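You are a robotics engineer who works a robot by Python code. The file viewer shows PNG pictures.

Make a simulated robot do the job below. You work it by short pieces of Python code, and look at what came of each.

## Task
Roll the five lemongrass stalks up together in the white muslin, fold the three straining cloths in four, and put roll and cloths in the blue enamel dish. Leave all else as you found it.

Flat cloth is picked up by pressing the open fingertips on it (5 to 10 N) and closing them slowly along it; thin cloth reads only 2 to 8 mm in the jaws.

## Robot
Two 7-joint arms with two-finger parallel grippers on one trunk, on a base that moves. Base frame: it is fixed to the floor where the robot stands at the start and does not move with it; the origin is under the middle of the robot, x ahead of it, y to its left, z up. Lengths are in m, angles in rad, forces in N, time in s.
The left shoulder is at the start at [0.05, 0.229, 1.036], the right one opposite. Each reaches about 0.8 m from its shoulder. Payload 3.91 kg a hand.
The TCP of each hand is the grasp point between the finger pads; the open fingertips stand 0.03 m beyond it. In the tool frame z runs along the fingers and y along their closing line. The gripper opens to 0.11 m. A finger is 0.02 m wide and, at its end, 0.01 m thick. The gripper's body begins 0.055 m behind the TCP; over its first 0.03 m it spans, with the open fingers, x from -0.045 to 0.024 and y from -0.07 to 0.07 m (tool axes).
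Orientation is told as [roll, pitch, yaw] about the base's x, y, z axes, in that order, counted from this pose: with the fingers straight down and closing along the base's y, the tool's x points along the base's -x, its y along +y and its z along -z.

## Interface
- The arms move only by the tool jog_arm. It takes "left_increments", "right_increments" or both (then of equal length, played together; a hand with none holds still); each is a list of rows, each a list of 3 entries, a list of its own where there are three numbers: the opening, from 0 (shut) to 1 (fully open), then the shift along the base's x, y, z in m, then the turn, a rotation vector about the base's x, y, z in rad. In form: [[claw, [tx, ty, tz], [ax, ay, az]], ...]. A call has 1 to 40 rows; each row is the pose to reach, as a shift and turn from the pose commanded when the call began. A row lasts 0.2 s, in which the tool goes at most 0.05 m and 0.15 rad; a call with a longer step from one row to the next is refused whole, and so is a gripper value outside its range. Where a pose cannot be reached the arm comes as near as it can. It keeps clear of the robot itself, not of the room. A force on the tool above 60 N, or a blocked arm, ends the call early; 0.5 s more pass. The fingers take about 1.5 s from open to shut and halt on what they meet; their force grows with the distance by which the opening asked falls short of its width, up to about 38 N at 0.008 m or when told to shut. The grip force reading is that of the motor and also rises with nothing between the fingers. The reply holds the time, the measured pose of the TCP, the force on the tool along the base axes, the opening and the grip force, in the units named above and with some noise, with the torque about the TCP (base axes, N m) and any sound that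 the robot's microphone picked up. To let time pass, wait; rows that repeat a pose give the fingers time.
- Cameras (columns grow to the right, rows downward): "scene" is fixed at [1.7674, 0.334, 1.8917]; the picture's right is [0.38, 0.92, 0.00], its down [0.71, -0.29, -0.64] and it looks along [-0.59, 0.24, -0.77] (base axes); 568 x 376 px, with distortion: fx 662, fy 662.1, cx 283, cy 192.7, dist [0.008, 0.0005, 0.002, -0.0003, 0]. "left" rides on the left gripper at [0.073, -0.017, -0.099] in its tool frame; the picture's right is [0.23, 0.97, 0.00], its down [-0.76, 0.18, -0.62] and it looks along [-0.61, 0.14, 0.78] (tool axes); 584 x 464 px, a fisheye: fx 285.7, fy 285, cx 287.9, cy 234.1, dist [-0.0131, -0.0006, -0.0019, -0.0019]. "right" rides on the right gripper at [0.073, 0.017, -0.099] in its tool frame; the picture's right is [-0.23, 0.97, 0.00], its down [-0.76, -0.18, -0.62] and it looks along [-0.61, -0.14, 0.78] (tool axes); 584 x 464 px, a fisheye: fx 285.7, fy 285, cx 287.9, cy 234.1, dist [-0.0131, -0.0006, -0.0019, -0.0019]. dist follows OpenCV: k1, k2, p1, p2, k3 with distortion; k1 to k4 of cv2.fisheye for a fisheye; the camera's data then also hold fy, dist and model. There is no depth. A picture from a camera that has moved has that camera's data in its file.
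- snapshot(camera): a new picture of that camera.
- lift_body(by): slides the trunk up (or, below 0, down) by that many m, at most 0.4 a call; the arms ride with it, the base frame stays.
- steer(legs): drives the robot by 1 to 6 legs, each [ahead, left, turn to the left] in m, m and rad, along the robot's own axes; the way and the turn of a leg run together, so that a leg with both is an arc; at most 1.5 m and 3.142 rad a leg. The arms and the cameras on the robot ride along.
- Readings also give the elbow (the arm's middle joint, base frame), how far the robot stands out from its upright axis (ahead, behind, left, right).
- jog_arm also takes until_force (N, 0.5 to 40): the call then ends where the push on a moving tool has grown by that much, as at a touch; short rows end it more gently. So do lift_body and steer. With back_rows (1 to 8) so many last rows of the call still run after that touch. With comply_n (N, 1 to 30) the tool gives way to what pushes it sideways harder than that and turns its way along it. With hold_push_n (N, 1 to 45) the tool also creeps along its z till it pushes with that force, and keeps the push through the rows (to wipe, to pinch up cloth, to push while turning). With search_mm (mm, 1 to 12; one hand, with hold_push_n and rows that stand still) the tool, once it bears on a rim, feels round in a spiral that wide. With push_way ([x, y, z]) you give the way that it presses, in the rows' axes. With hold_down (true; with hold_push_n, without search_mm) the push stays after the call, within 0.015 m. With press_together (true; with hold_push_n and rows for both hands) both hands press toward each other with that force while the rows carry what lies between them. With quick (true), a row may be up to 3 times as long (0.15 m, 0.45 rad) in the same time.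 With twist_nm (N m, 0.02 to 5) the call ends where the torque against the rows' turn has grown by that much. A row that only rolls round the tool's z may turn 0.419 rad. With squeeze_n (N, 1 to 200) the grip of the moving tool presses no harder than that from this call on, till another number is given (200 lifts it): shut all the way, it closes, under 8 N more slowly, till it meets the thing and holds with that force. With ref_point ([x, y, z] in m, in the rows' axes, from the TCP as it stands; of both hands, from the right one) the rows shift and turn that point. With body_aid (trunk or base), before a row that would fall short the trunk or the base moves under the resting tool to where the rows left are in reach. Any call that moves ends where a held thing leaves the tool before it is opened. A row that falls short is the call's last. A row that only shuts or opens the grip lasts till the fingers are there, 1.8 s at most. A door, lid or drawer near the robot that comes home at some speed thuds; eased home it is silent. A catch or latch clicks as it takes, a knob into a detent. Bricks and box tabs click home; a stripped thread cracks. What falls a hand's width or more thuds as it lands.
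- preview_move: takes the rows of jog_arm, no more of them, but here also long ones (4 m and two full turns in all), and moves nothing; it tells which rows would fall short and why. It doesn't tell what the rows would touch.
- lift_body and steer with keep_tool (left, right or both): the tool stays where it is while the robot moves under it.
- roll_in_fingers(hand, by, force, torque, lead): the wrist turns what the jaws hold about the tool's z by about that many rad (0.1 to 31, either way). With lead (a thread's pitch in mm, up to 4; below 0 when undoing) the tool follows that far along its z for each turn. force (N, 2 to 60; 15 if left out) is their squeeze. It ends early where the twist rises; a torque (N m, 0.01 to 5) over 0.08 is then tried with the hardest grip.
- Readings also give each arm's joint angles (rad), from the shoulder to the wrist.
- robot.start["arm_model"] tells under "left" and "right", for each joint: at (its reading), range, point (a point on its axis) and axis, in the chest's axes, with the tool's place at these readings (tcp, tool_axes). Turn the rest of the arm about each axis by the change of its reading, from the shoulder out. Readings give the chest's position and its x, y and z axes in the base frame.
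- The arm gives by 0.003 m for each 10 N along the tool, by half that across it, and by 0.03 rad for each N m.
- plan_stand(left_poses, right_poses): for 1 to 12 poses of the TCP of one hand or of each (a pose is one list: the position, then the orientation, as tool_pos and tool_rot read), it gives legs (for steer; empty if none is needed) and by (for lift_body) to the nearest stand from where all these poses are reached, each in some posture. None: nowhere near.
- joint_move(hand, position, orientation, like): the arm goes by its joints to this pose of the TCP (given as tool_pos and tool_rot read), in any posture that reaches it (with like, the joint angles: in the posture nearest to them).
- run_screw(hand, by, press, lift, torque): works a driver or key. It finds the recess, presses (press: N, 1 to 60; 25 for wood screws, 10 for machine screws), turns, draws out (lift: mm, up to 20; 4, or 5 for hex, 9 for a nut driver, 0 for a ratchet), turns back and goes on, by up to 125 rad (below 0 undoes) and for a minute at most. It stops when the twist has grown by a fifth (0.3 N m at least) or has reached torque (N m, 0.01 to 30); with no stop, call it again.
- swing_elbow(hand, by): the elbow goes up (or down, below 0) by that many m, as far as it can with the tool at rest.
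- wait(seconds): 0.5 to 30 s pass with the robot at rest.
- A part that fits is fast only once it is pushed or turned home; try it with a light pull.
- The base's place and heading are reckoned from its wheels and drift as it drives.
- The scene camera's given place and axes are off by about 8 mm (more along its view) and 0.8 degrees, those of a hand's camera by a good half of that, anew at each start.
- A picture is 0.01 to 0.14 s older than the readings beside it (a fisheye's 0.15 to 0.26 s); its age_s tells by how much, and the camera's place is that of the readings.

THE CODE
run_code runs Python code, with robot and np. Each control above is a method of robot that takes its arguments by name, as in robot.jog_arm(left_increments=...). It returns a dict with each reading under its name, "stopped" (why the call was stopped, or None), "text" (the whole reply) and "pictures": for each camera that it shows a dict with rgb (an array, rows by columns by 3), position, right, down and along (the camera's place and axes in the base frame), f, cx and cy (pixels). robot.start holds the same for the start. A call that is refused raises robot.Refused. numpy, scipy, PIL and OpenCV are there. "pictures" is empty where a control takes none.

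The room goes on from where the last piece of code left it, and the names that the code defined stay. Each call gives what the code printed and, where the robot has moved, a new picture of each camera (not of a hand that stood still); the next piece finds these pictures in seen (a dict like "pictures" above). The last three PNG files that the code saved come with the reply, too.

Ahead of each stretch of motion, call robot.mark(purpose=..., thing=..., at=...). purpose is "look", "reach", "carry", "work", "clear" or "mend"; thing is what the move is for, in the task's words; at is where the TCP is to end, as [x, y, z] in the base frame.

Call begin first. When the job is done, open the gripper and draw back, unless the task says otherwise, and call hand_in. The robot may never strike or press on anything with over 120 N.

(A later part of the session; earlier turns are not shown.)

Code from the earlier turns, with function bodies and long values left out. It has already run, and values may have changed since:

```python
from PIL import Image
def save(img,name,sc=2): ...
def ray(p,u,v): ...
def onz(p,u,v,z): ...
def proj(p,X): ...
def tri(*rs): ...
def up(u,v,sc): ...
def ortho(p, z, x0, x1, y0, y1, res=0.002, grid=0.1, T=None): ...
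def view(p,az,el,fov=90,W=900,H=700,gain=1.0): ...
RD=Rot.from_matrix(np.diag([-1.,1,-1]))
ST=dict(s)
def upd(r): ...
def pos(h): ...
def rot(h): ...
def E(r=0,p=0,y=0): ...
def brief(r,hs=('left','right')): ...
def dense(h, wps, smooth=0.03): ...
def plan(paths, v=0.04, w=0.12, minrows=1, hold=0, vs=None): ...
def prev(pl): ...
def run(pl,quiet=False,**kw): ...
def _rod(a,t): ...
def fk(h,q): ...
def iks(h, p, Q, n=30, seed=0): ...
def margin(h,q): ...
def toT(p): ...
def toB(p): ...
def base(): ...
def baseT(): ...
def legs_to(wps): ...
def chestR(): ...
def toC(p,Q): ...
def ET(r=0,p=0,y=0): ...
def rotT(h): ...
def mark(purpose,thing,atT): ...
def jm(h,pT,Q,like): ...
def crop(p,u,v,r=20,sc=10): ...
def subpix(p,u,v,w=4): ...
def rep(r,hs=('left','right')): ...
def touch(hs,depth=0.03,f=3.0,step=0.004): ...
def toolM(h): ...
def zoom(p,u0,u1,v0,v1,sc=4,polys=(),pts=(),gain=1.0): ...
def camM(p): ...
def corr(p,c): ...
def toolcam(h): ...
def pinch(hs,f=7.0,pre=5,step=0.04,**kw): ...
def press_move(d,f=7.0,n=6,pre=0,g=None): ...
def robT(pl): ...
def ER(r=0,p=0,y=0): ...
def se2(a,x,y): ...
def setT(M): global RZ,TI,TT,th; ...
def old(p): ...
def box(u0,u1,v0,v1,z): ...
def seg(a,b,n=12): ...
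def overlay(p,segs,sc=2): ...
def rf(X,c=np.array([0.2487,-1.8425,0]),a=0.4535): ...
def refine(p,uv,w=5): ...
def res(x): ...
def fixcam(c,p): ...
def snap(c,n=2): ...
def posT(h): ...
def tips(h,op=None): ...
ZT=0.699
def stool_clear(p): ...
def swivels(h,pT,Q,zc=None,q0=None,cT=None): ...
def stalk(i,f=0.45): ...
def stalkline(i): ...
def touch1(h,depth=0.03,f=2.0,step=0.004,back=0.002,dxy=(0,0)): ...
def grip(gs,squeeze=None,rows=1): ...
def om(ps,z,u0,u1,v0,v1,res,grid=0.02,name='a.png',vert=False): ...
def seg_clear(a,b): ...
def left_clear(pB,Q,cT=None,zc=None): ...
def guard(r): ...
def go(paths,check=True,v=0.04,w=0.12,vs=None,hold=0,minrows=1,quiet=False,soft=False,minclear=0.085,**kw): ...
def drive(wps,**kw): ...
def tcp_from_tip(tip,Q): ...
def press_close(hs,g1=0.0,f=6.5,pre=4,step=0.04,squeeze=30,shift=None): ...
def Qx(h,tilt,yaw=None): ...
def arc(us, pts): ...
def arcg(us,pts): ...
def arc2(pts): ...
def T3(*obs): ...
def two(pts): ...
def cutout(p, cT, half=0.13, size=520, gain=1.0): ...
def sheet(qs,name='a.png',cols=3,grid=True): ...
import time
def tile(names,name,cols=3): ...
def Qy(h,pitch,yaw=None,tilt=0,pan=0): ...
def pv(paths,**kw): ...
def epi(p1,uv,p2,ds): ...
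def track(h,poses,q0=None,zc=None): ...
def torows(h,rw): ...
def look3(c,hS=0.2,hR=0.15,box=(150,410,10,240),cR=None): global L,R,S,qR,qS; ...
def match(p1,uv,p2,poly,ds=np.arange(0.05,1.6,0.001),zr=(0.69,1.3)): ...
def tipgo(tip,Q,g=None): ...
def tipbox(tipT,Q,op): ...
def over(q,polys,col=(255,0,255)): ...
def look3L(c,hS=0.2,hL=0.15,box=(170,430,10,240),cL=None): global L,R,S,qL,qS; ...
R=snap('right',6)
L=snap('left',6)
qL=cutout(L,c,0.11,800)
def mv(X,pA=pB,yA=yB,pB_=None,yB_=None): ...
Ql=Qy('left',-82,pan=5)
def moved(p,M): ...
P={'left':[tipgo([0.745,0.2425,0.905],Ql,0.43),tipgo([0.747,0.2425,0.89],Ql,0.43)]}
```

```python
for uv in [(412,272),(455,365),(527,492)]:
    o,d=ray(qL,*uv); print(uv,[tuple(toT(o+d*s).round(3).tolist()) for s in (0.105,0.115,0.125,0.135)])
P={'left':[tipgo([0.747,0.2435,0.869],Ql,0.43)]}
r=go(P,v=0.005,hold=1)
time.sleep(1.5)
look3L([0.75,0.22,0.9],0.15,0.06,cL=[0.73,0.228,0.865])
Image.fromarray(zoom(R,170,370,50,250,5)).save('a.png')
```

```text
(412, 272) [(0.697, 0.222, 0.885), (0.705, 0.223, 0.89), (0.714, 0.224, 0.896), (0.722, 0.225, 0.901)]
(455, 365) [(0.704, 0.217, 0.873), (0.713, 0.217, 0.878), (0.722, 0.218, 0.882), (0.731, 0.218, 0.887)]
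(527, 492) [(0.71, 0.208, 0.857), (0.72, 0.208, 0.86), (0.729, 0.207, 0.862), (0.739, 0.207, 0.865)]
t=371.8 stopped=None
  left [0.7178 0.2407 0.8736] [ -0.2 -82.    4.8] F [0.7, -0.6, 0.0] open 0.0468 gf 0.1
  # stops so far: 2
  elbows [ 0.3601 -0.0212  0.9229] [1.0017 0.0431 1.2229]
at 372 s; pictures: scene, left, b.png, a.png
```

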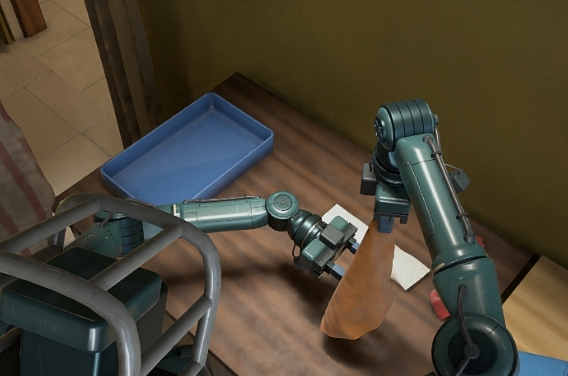

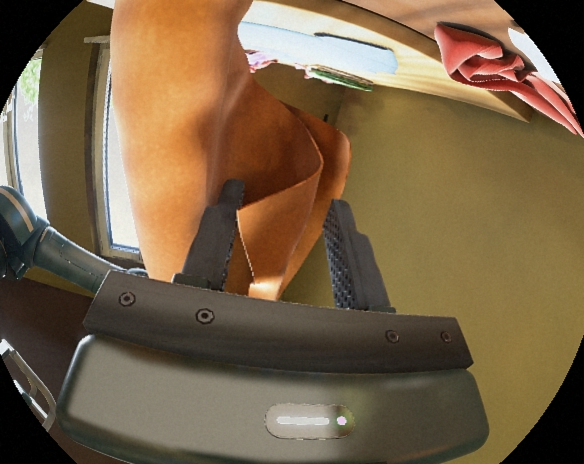

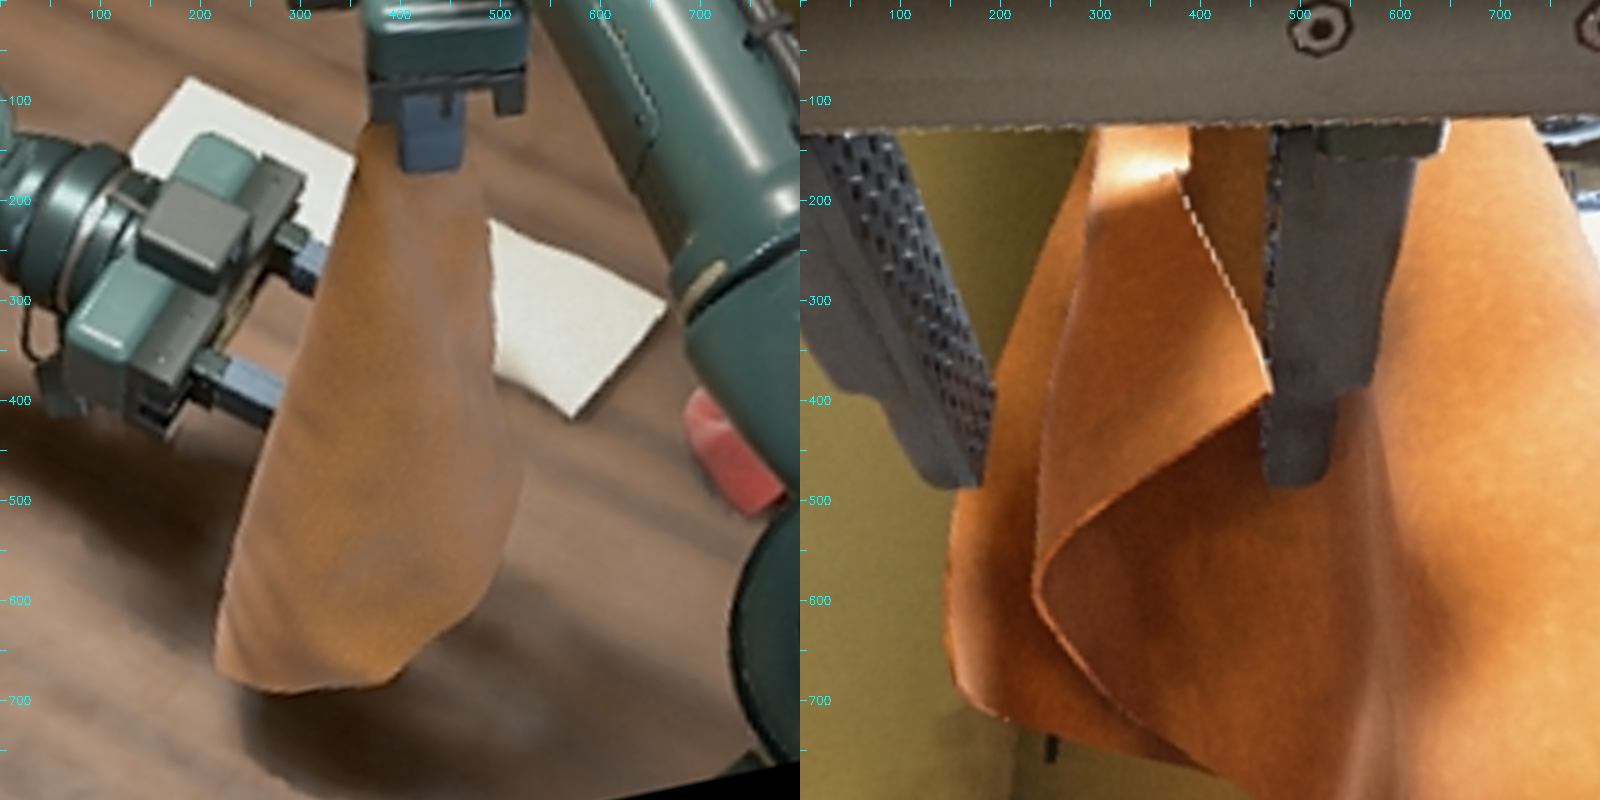

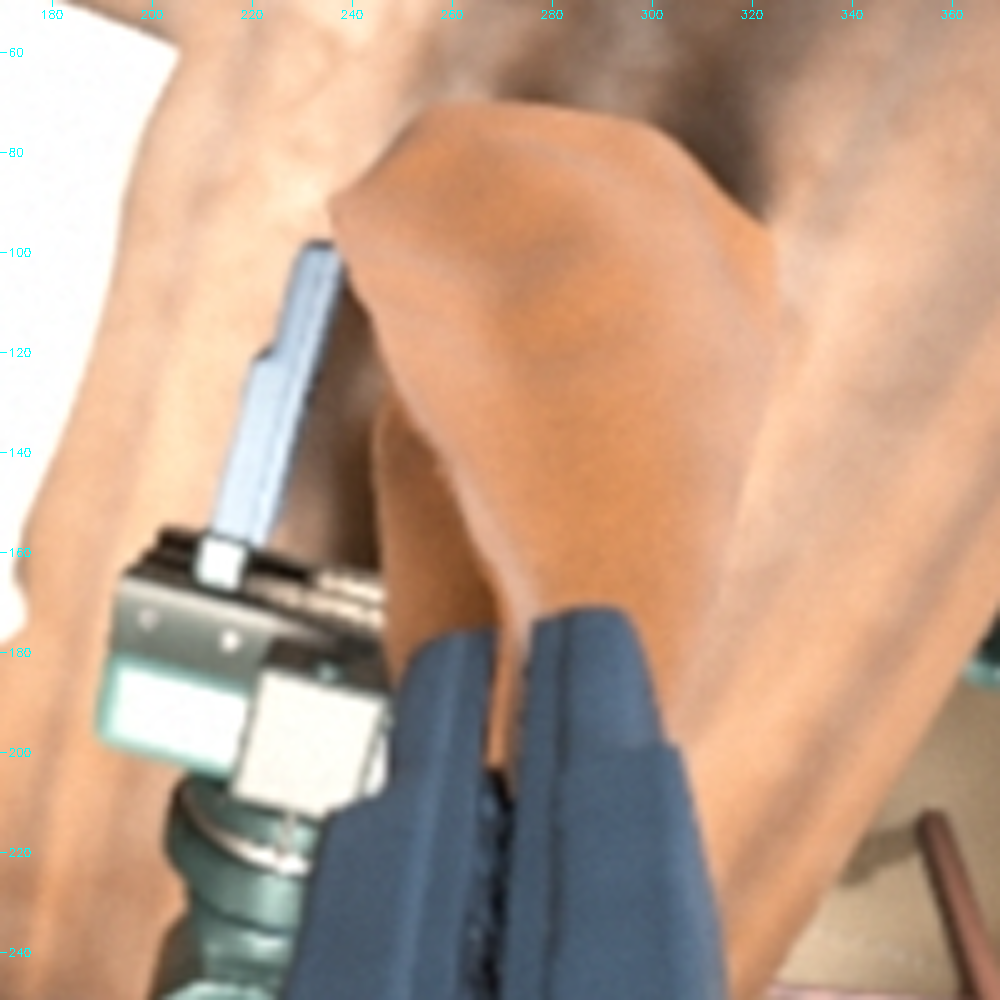

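```python
P={'left':[tipgo([0.744,0.240,0.8665],Ql,0.22),tipgo([0.741,0.238,0.8665],Ql,0.0)]}
r=go(P,v=0.002,hold=2,squeeze_n=40)
look3L([0.75,0.22,0.9],0.15,0.06,cL=[0.73,0.228,0.865])
Image.fromarray(zoom(R,170,370,50,250,5)).save('a.png')
```

```text
t=374.4 stopped=None
  left [0.7122 0.2356 0.8703] [ -0.  -82.    5.3] F [0.7, -0.6, -0.1] open 0.002 gf 37.7
  # stops so far: 2
  elbows [ 0.3531 -0.0274  0.9211] [1.0017 0.0431 1.2229]
at 376 s; pictures: scene, left, b.png, a.png
```

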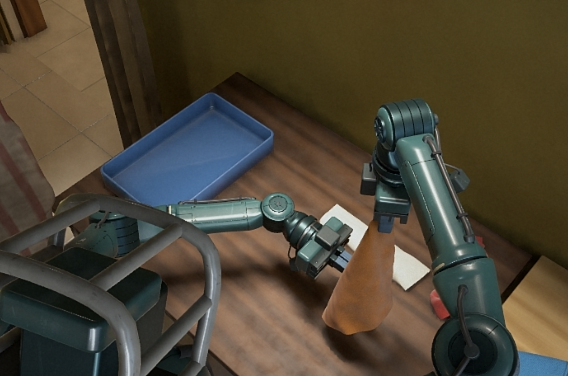

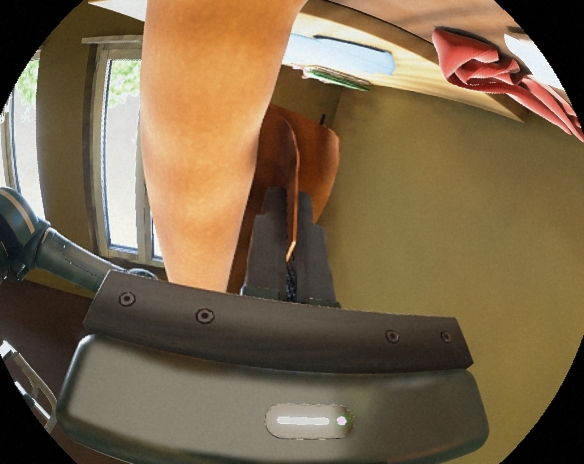

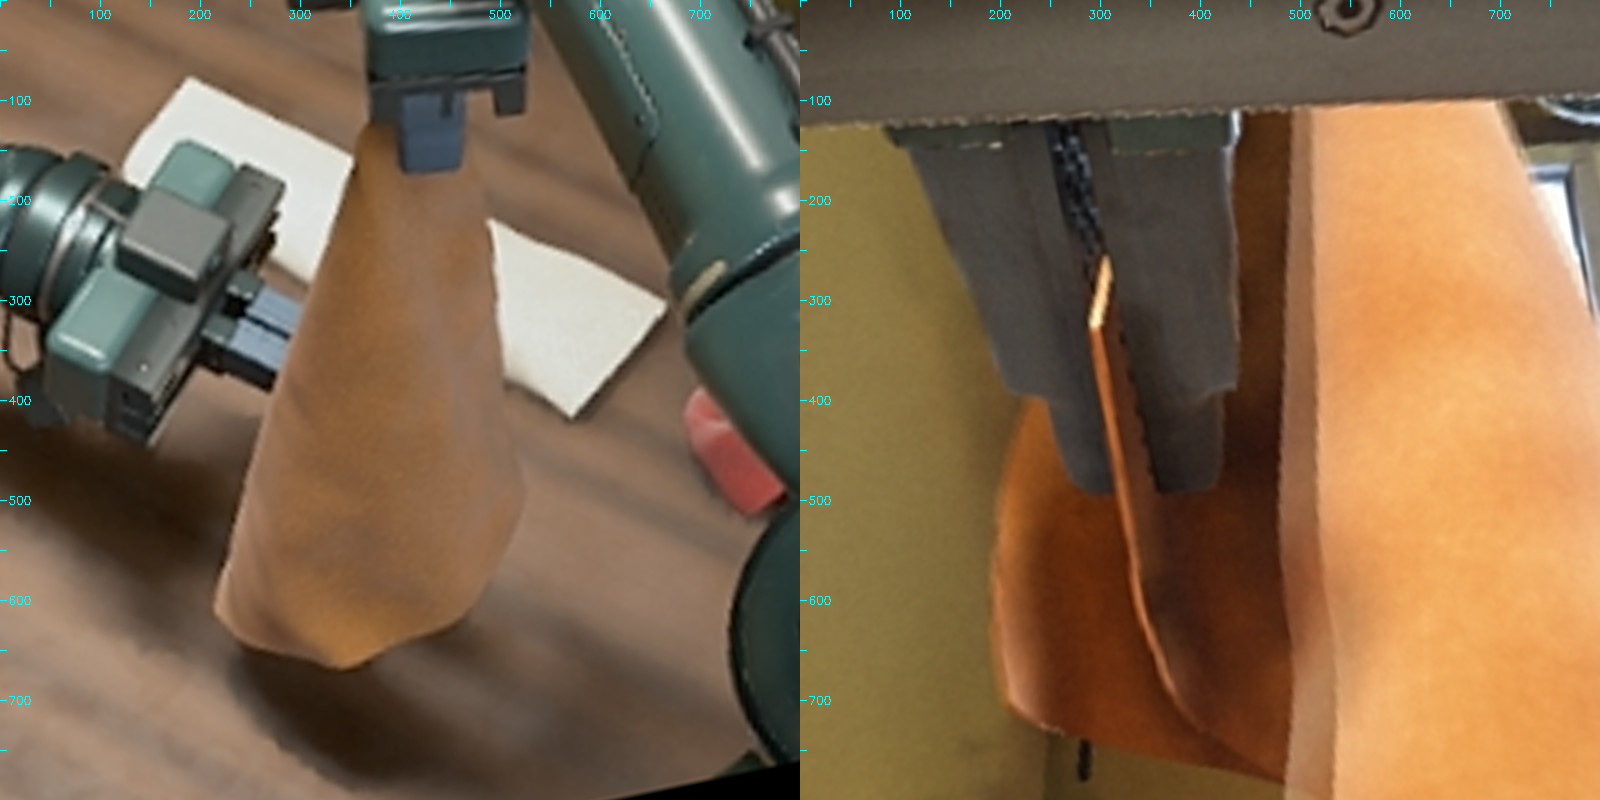

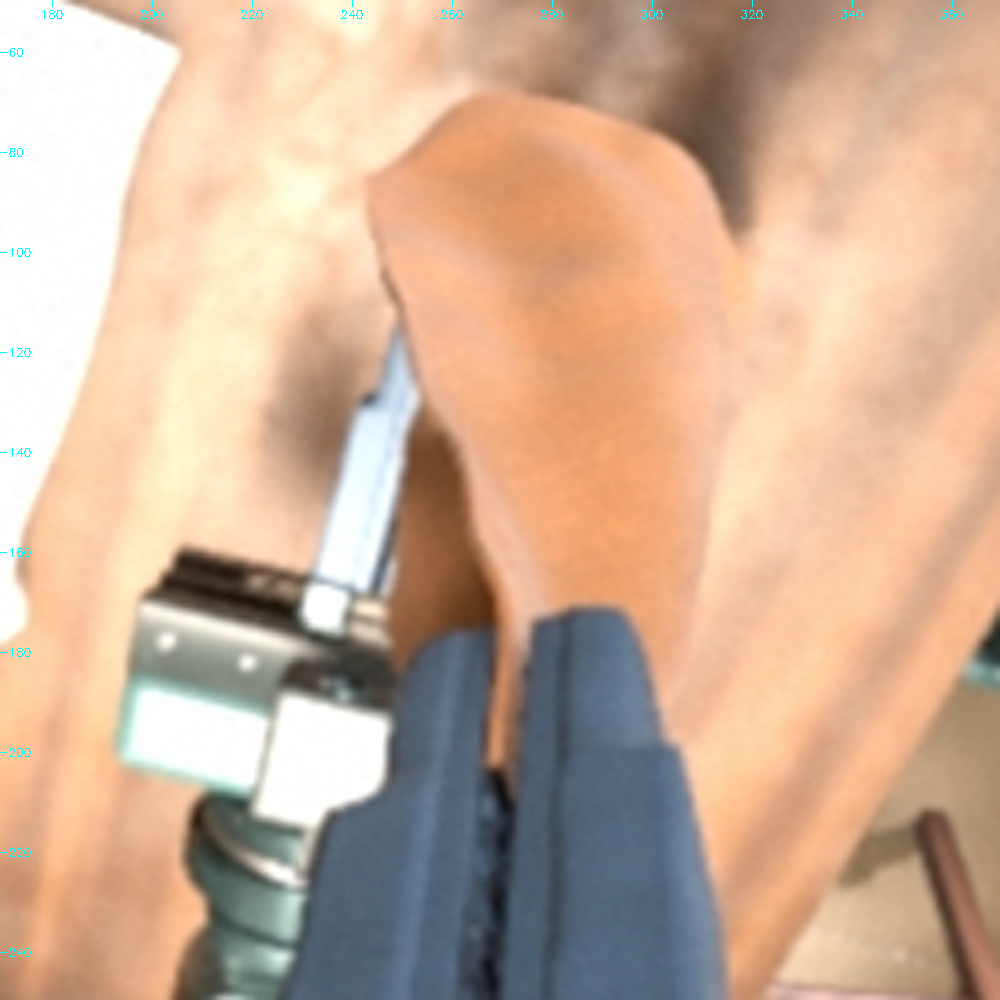

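```python
for u in (0.40,0.43,0.46,0.49):
    print(u,[ (v,z,t,round(left_clear(toB(tcp_from_tip([u,v,ZT+z],Qx('left',t))),Qx('left',t)),3)) for v,z,t in ((0.14,0.26,0),(0.18,0.26,0),(0.3,0.12,0),(0.16,0.01,50),(0.12,0.01,50),(0.16,0.01,35),(0.2,0.01,50))])
```

```text
0.4 [(0.14, 0.26, 0, np.float64(0.038)), (0.18, 0.26, 0, np.float64(0.061)), (0.3, 0.12, 0, np.float64(0.164)), (0.16, 0.01, 50, np.float64(0.002)), (0.12, 0.01, 50, np.float64(-0.011)), (0.16, 0.01, 35, np.float64(0.007)), (0.2, 0.01, 50, np.float64(0.015))]
0.43 [(0.14, 0.26, 0, np.float64(0.05)), (0.18, 0.26, 0, np.float64(0.073)), (0.3, 0.12, 0, np.float64(0.175)), (0.16, 0.01, 50, np.float64(0.011)), (0.12, 0.01, 50, np.float64(-0.0)), (0.16, 0.01, 35, np.float64(0.018)), (0.2, 0.01, 50, np.float64(0.026))]
0.46 [(0.14, 0.26, 0, np.float64(0.065)), (0.18, 0.26, 0, np.float64(0.088)), (0.3, 0.12, 0, np.float64(0.189)), (0.16, 0.01, 50, np.float64(0.024)), (0.12, 0.01, 50, np.float64(0.011)), (0.16, 0.01, 35, np.float64(0.032)), (0.2, 0.01, 50, np.float64(0.04))]
0.49 [(0.14, 0.26, 0, np.float64(0.082)), (0.18, 0.26, 0, np.float64(0.107)), (0.3, 0.12, 0, np.float64(0.204)), (0.16, 0.01, 50, np.float64(0.042)), (0.12, 0.01, 50, np.float64(0.029)), (0.16, 0.01, 35, np.float64(0.05)), (0.2, 0.01, 50, np.float64(0.057))]
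at 376 s; pictures: none, as the robot has not moved
```

```python
P={'left':[([0.60,0.24,0.905],Qy('left',-45,pan=3),0),([0.53,0.23,0.975],Qy('left',-14),0),([0.472,0.225,1.0],Qx('left',0),0)],
   'right':[([0.745,0.22,1.06],Qx('right',0,198),0),([0.72,0.225,1.03],Qx('right',0,185),0),([0.692,0.225,1.012],Qx('right',0),0)]}
pv(P,v=0.03)
mark('work','straining cloth (orange): spread it by two corners',[0.472,0.225,1.0])
r=go(P,v=0.03,hold=1)
time.sleep(2.5)
L=snap('left',2); R=snap('right',2); S=snap('scene',3)
qS=cutout(S,[0.58,0.225,0.87],0.22,800,1.2)
sheet([qS],'b.png',1)
Image.fromarray(np.hstack([zoom(L,150,430,0,320,3),zoom(R,130,410,0,320,3)])).save('a.png')
```

```text
14 rows; clear 0.1276272595867237 | every row is in reach
t=378.9 stopped=None
  left [0.4708 0.2252 1.0003] [-0.1  0.2  0.2] F [0.2, -0.4, -0.6] open 0.002 gf 38.1
  right [0.6921 0.2249 1.0121] [  -0.2    0.1 -180. ] F [0.3, -0.2, 0.0] open 0.002 gf 38.1
  # stops so far: 2
  elbows [ 0.2973 -0.0145  1.1409] [0.9479 0.0575 1.191 ]
at 381 s; pictures: scene, right, left, b.png, a.png
```

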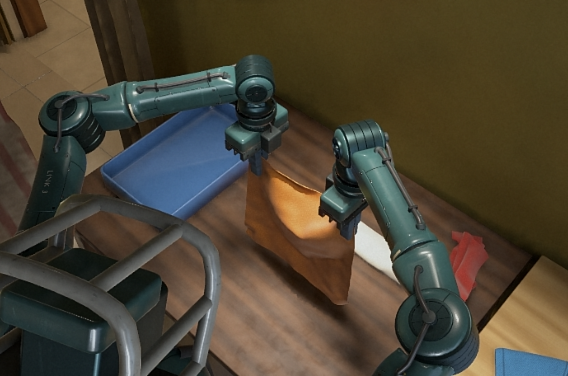

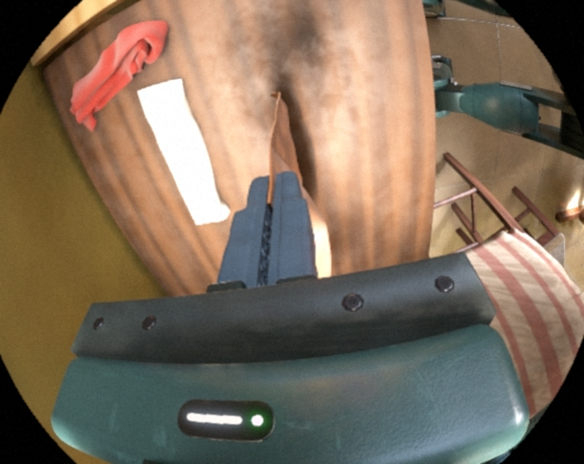

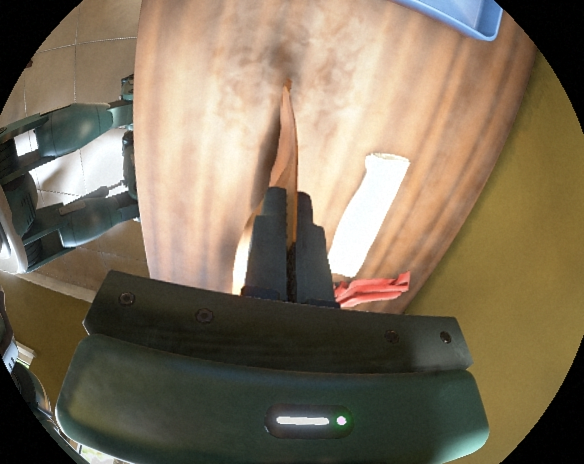

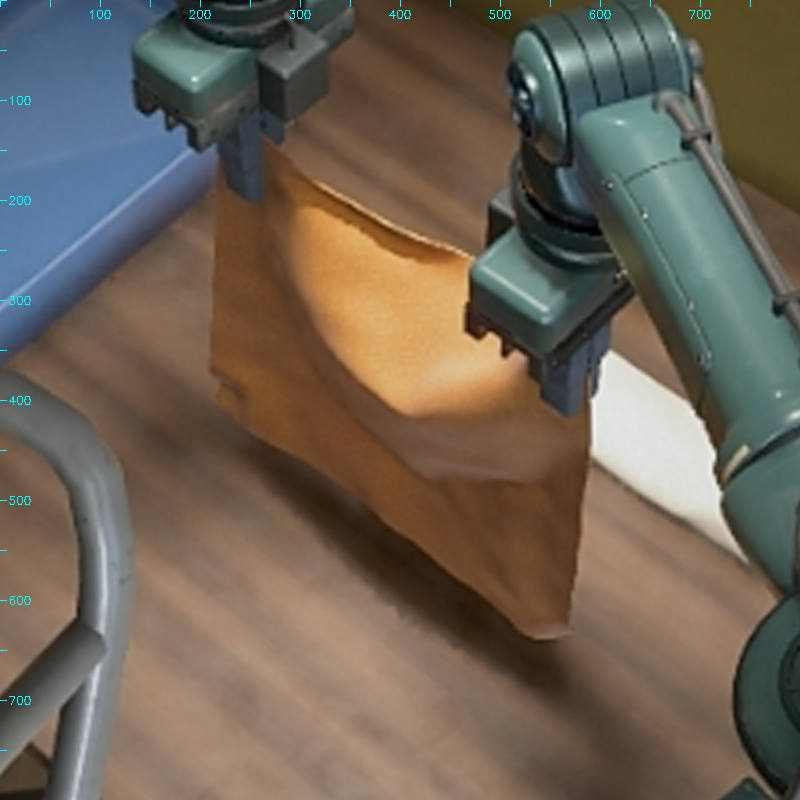

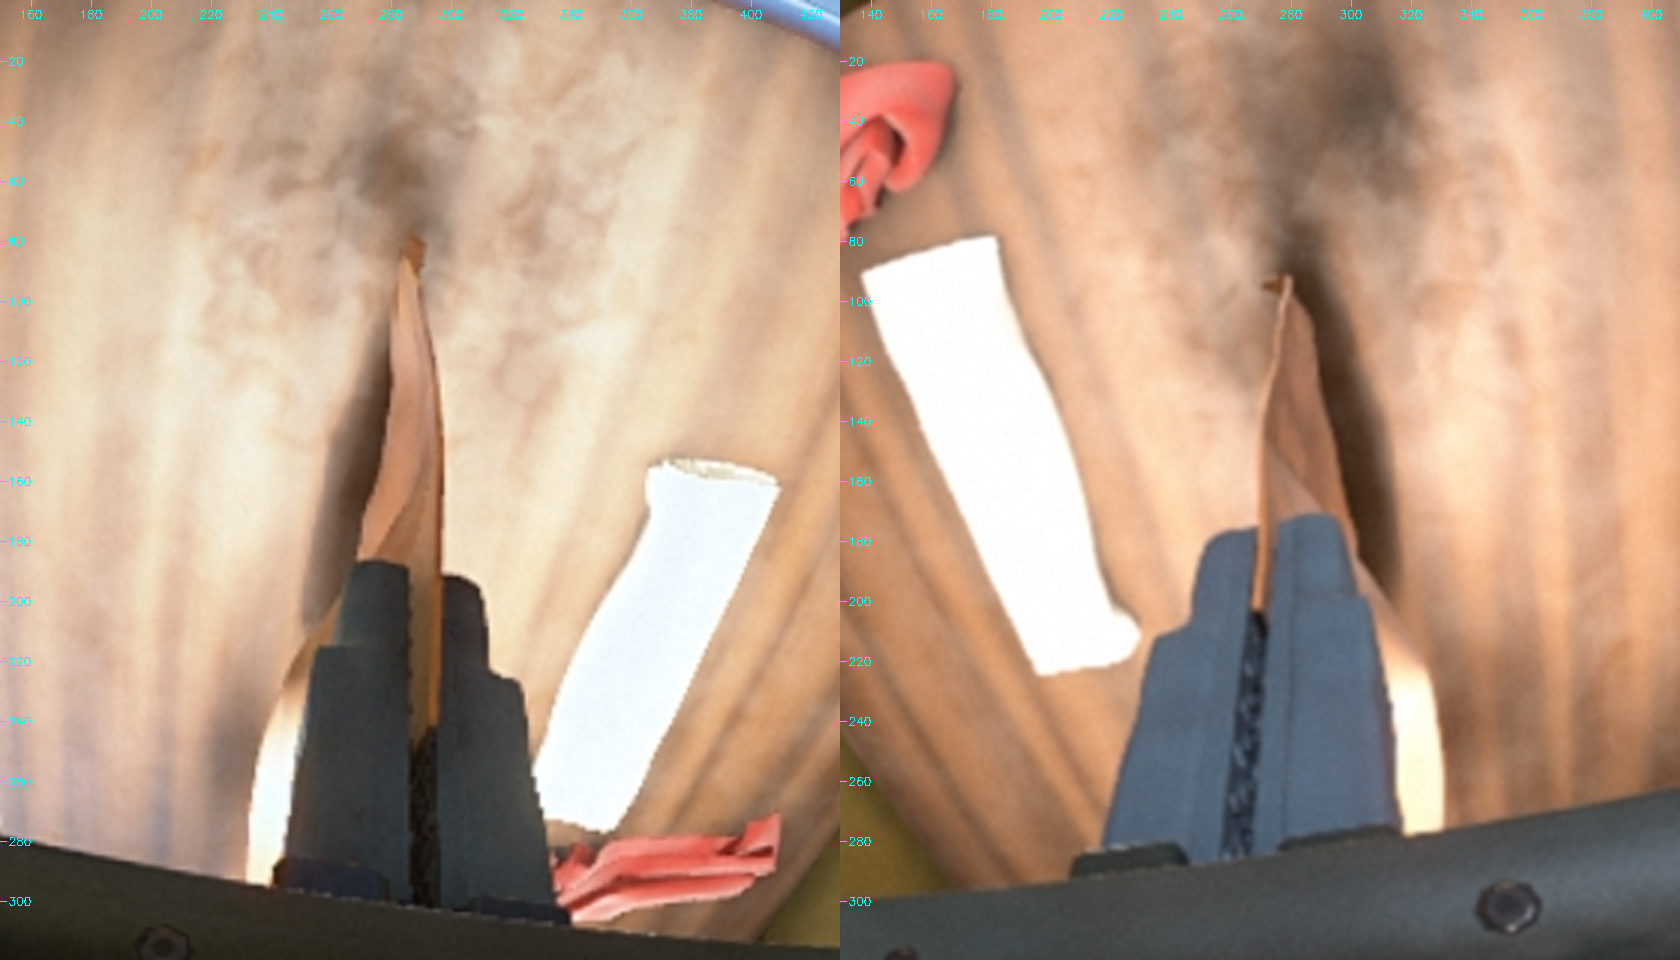

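```python
print('D',T3((qS,217,400),(L,288,78)),'C',T3((qS,570,635),(R,272,96)),T3((qS,568,628),(R,279,92)))
def onv(p,u,v,V):
    o,d=ray(p,u,v); a=toT(o); b=toT(o+d)-a; return a+b*(V-a[1])/b[1]
print('A',onv(L,294,242,0.2252),'B',onv(R,269,203,0.2249))
for uv in [(222,165),(212,370),(265,140),(320,186),(400,228),(470,257),(592,400),(300,470),(400,535),(500,610)]: print(uv,onv(qS,*uv,0.225).round(3))
print([toT(t).mean(0).round(4) for t in tips('left')+tips('right')])
```

```text
D (array([0.4303, 0.2204, 0.7388]), array([0.0012, 0.0012])) C (array([0.6968, 0.2406, 0.7299]), array([0.0015, 0.0015])) (array([0.7047, 0.2276, 0.7622]), array([0.0004, 0.0004]))
A [0.4536 0.2252 1.0215] B [0.6994 0.2249 1.0039]
(222, 165) [0.452 0.225 0.967]
(212, 370) [0.425 0.225 0.761]
(265, 140) [0.487 0.225 1.012]
(320, 186) [0.525 0.225 1.005]
(400, 228) [0.58  0.225 1.015]
(470, 257) [0.626 0.225 1.029]
(592, 400) [0.706 0.225 0.984]
(300, 470) [0.498 0.225 0.723]
(400, 535) [0.58  0.225 0.734]
(500, 610) [0.658 0.225 0.734]
[array([0.4707, 0.2192, 0.9703]), array([0.4707, 0.2312, 0.9703]), array([0.6921, 0.231 , 0.9821]), array([0.6921, 0.219 , 0.9821])]
at 381 s; pictures: none, as the robot has not moved
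```

```python
print(ST['chest position'])
for zc in (None,1.14,1.19,1.24):
    print(zc,[ (u,v,z,t,round(left_clear(toB(tcp_from_tip([u,v,ZT+z],Qx('left',t))),Qx('left',t),zc=zc),3).item()) for u,v,z,t in ((0.467,0.246,0.018,50),(0.467,0.246,0.018,40),(0.44,0.22,0.03,45),(0.48,0.25,0.018,45))])
for zc in (None,1.14,1.19,1.24):
    c=toT(np.array(ST['chest position'],float)); z=c[2] if zc is None else zc
    out=[]
    for h,u,v,zz,t in (('right',0.713,0.35,0.12,25),('right',0.713,0.35,0.12,40),('left',0.70,0.265,0.003,0),('right',0.82,0.385,0.005,40),('right',0.82,0.385,0.005,55)):
        Q=Qx(h,t); wr=toT(toB(tcp_from_tip([u,v,ZT+zz],Q))-(Q*RD).as_matrix()[:,2]*0.19); sh=np.array([c[0]+(-0.229 if h=='left' else 0.229),c[1]+0.05,z])
        out.append(round(float(np.linalg.norm(wr-sh)),3))
    print(zc,out)
```

```text
[1.275, 0.2694, 1.0894]
None [(0.467, 0.246, 0.018, 50, 0.061), (0.467, 0.246, 0.018, 40, 0.068), (0.44, 0.22, 0.03, 45, 0.036), (0.48, 0.25, 0.018, 45, 0.073)]
1.14 [(0.467, 0.246, 0.018, 50, 0.075), (0.467, 0.246, 0.018, 40, 0.081), (0.44, 0.22, 0.03, 45, 0.048), (0.48, 0.25, 0.018, 45, 0.087)]
1.19 [(0.467, 0.246, 0.018, 50, 0.093), (0.467, 0.246, 0.018, 40, 0.097), (0.44, 0.22, 0.03, 45, 0.064), (0.48, 0.25, 0.018, 45, 0.104)]
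1.24 [(0.467, 0.246, 0.018, 50, 0.116), (0.467, 0.246, 0.018, 40, 0.119), (0.44, 0.22, 0.03, 45, 0.084), (0.48, 0.25, 0.018, 45, 0.126)]
None [0.559, 0.522, 0.563, 0.547, 0.532]
1.14 [0.568, 0.534, 0.58, 0.569, 0.559]
1.19 [0.58, 0.55, 0.601, 0.594, 0.588]
1.24 [0.597, 0.571, 0.625, 0.622, 0.62]
at 381 s; pictures: none, as the robot has not moved
```

```python
mark('work','straining cloth (orange): lay it down for the first fold',[0.47,0.33,0.81])
r=upd(robot.lift_body(by=0.08,keep_tool='both')); rep(r)
def edge(pts,uL,uR,dL,dR):
    # pts: (v,h,tilt) of the held edge; dL,dR: how far the fingertips reach beyond that edge
    out={'left':[],'right':[]}
    for v,h_,t in pts:
        for hh,u,d in (('left',uL,dL),('right',uR,dR)):
            Q=Qx(hh,t); tip=np.array([u,v+d*np.sin(np.radians(t)),ZT+h_-d*np.cos(np.radians(t))])
            out[hh].append((tcp_from_tip(tip,Q),Q,None))
    return out
P=edge([(0.195,0.30,0),(0.195,0.275,0),(0.235,0.255,0),(0.285,0.21,0),(0.33,0.165,5),(0.345,0.145,12)],0.468,0.713,0.051,0.022)
pv(P,v=0.022)
r=go(P,v=0.022,hold=1)
time.sleep(1.0)
L=snap('left',2); R=snap('right',2); S=snap('scene',3)
om([S,L,R],ZT+0.003,0.40,0.80,0.12,0.42,0.0007,0.02,'a.png')
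```

```text
t=382.6 stopped=None
  left [0.4712 0.2254 0.9991] [-0.1  0.2  0.2] F [0.1, -0.3, -0.7] open 0.002 gf 37.7
  right [0.6919 0.2254 1.0113] [ -0.2   0.2 179.8] F [0.2, -0.2, 0.1] open 0.002 gf 38.2
  # stops so far: 2
14 rows; clear 0.09922989661489244 | every row is in reach
t=386.2 stopped=None
  left [0.468  0.3491 0.8243] [11.8 -0.2 -0.3] F [0.1, -0.1, -0.6] open 0.002 gf 38.2
  right [0.713  0.3427 0.8531] [ -11.7   -0.2 -179.8] F [-0.1, -0.4, 0.5] open 0.002 gf 38.0
  # stops so far: 2
  elbows [0.3791 0.037  1.0999] [0.8733 0.0557 1.1129]
at 387 s; pictures: scene, right, left, a.png
```

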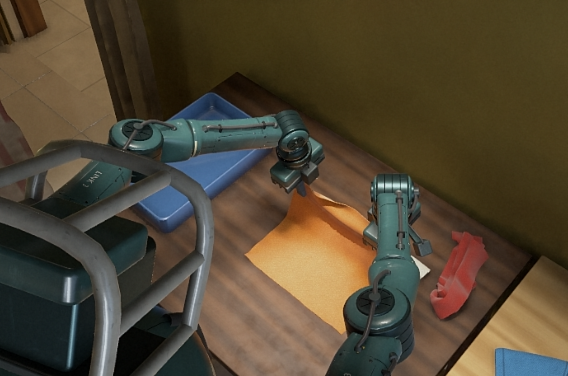

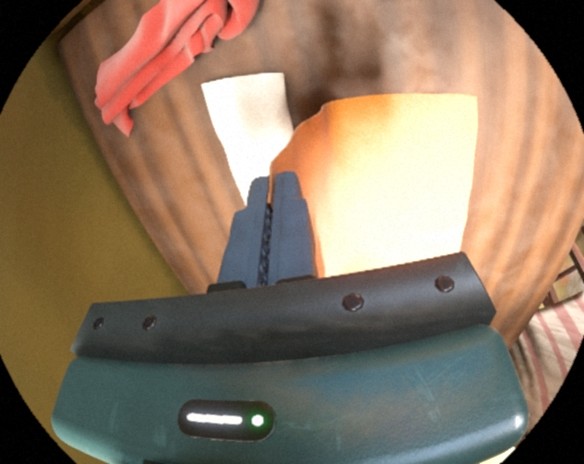

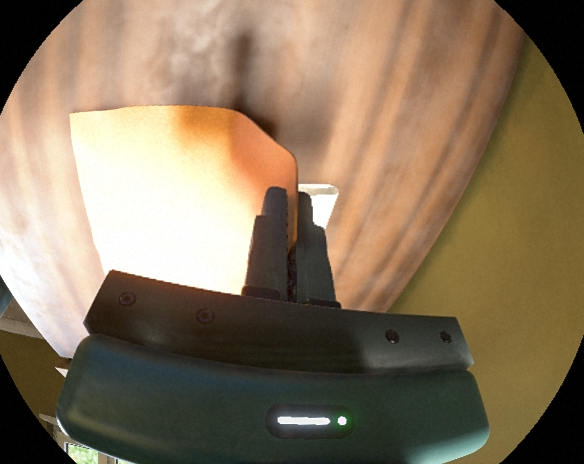

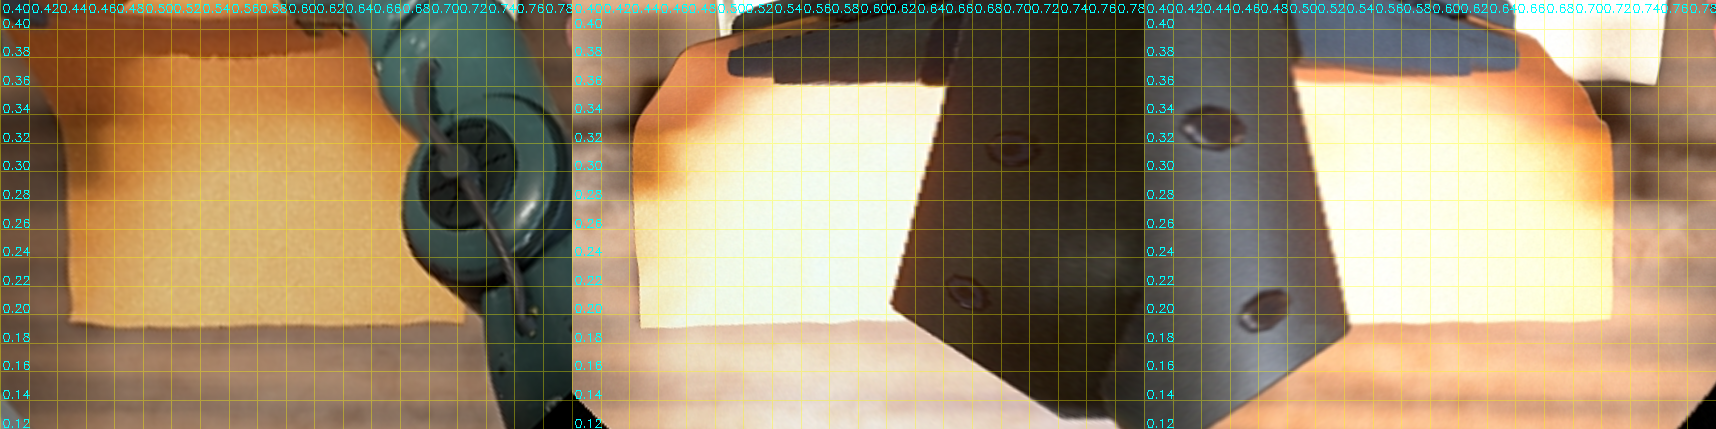

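```python
P=edge([(0.30,0.135,25),(0.25,0.10,38),(0.218,0.066,46)],0.467,0.7155,0.051,0.022)
Pf=two([(0.467,0.240,0.019,50,0.7155,0.220,0.019,50)])
for h in P: P[h]+=Pf[h]
pv(P,v=0.02)
mark('work','straining cloth (orange): first fold',[0.467,0.217,0.737])
r=go(P,v=0.02,w=0.09,hold=1,minclear=0.08)
L=snap('left',2); R=snap('right',2); S=snap('scene',3)
om([S],ZT+0.003,0.40,0.80,0.12,0.42,0.0005,0.02,'b.png')
Image.fromarray(np.hstack([zoom(L,150,450,60,330,3,gain=0.7),zoom(R,110,410,60,330,3,gain=0.7)])).save('a.png')
```

```text
11 rows; clear 0.08178954158224737 | every row is in reach
t=389.2 stopped=None
  left [0.4673 0.2171 0.7376] [50.1 -0.1 -0.1] F [1.1, 0.6, -0.9] open 0.002 gf 38.3
  right [0.7147 0.1972 0.7368] [ -50.1   -0.3 -180. ] F [-0.7, -1.0, 0.6] open 0.002 gf 37.8
  # stops so far: 2
  elbows [ 0.275  -0.0811  1.034 ] [0.9579 0.0473 1.0412]
at 389 s; pictures: scene, right, left, b.png, a.png
```

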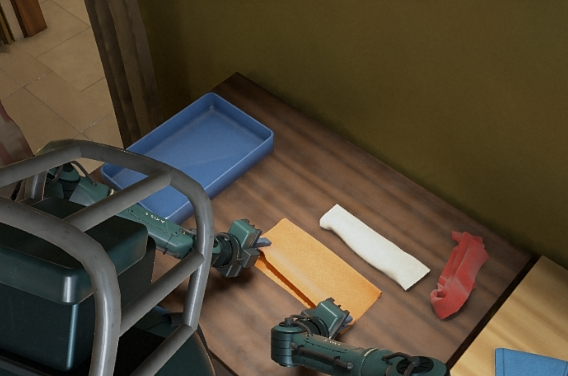

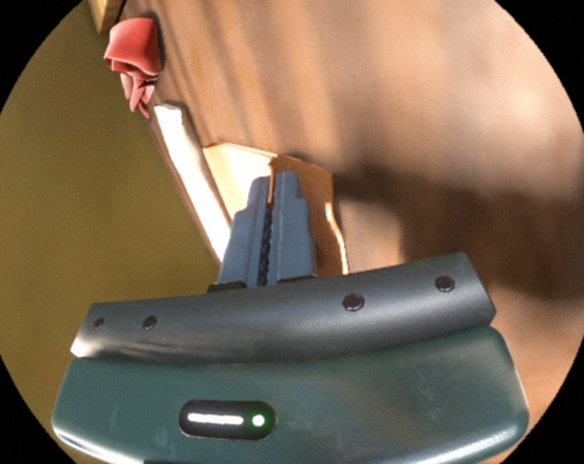

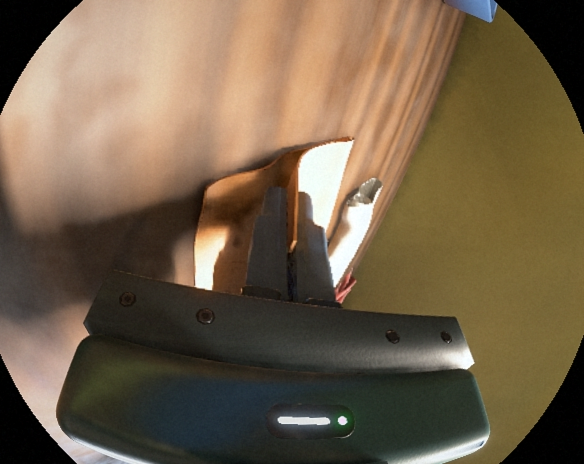

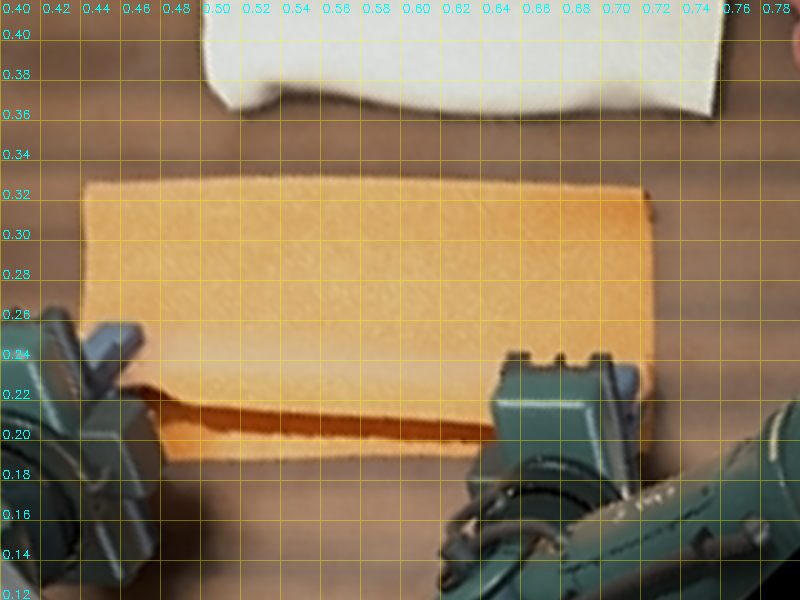

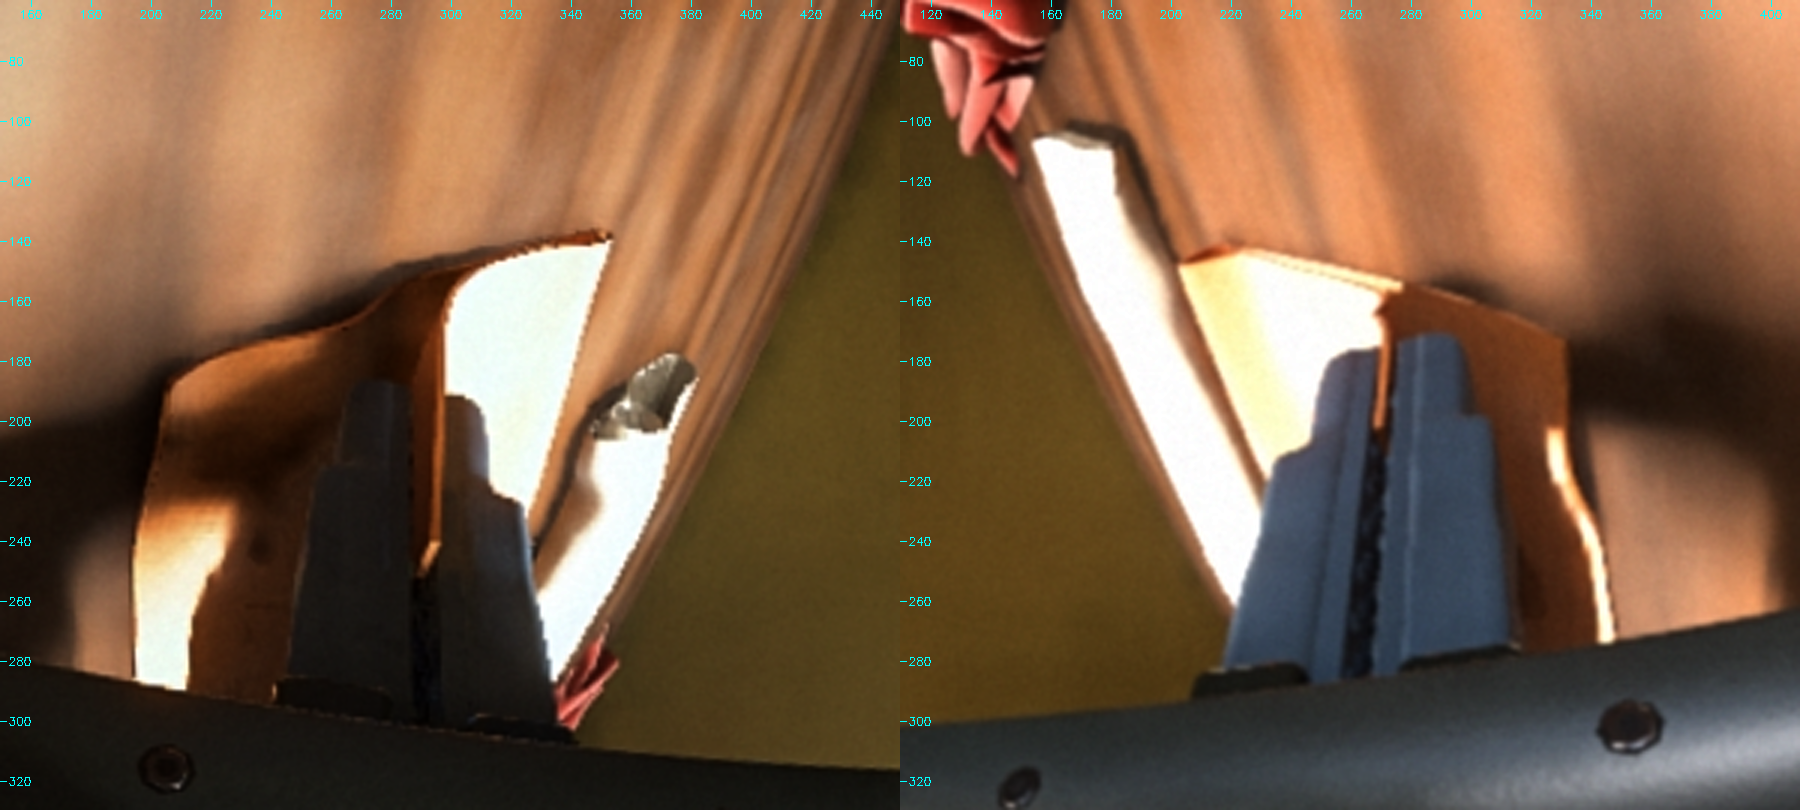

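```python
print(toT(onz(L,205,186,ZT+0.003)),toT(onz(R,332,173,ZT+0.003)))
mark('clear','straining cloth (orange)',[0.45,0.23,0.82])
r=grip({'left':0.11,'right':0.11})
P=two([(0.434,0.236,0.021,49,0.743,0.214,0.021,50),(0.432,0.245,0.05,38,0.75,0.21,0.05,42),(0.46,0.26,0.10,15,0.79,0.22,0.11,30)])
pv(P,v=0.02)
r=go(P,vs=[0.014,0.025,0.035],hold=0,minclear=0.065)
L=snap('left',2); R=snap('right',2); S=snap('scene',3)
om([S,L,R],ZT+0.004,0.40,0.80,0.12,0.42,0.0007,0.02,'a.png')
```

```text
[0.4499 0.1982 0.702 ] [0.7249 0.1928 0.702 ]
t=390.0 stopped=None
  left [0.4671 0.2174 0.7376] [50.4  0.4 -0.1] F [0.0, -0.1, -0.8] open 0.0118 gf 0.1
  right [0.7159 0.1981 0.7368] [ -50.4    0.1 -180. ] F [-0.1, -0.8, 0.7] open 0.0118 gf 0.2
  # stops so far: 2
9 rows; clear 0.06271992677736452 | every row is in reach
Traceback (most recent call last):
  File "code138", line 7, in <module>
    r=go(P,vs=[0.014,0.025,0.035],hold=0,minclear=0.065)
  File "code56", line 27, in go
    if cl<minclear: raise RuntimeError('stool clearance %.3f'%cl)
                    ^^^^^^^^^^^^^^^^^^^^^^^^^^^^^^^^^^^^^^^^^^^^^
RuntimeError: stool clearance 0.063
at 390 s; pictures: scene, right, left
```

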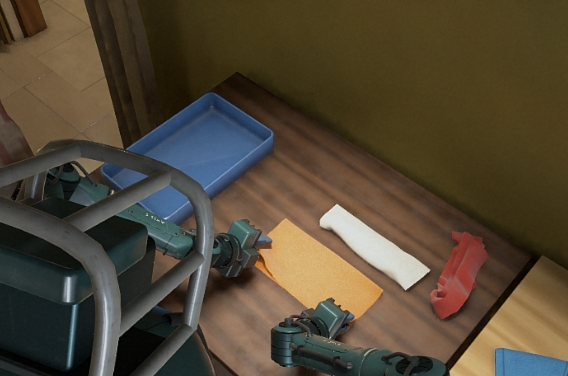

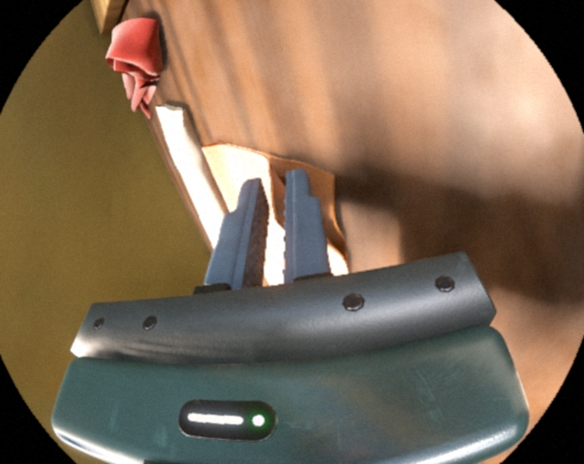

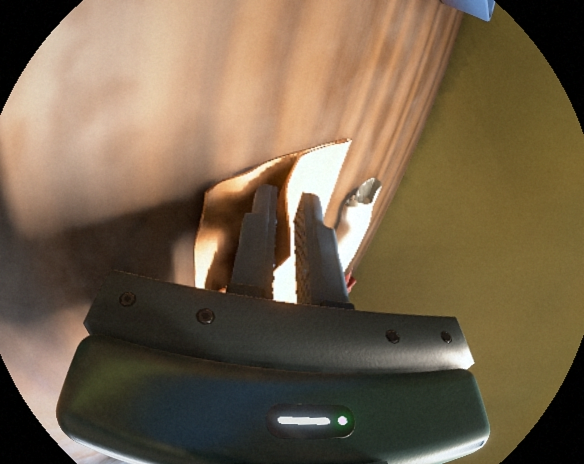

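```python
P=two([(0.434,0.236,0.021,49,0.743,0.214,0.021,50),(0.432,0.245,0.05,38,0.75,0.21,0.05,42),(0.46,0.26,0.10,15,0.79,0.22,0.11,30)])
P['left']=[tipgo([0.434,0.238,ZT+0.022],Qy('left',9,tilt=49)),tipgo([0.432,0.245,ZT+0.055],Qy('left',9,tilt=38)),tipgo([0.47,0.26,ZT+0.10],Qy('left',3,tilt=15))]
pv(P,v=0.02)
r=go(P,vs=[0.014,0.025,0.035],hold=0,minclear=0.075)
L=snap('left',2); R=snap('right',2); S=snap('scene',3)
om([S,L,R],ZT+0.004,0.40,0.80,0.12,0.42,0.0007,0.02,'a.png')
```

```text
9 rows; clear 0.08059500587480353 | every row is in reach
t=392.5 stopped=None
  left [0.4711 0.2524 0.8278] [14.8  2.7  1.2] F [0.1, -0.3, -0.7] open 0.0118 gf 0.1
  right [0.7888 0.2044 0.8356] [ -30.     0.1 -180. ] F [0.0, -0.8, 0.1] open 0.0118 gf 0.0
  # stops so far: 2
  elbows [ 0.2985 -0.0163  1.106 ] [1.0538 0.0607 1.1409]
at 393 s; pictures: scene, right, left, a.png
```

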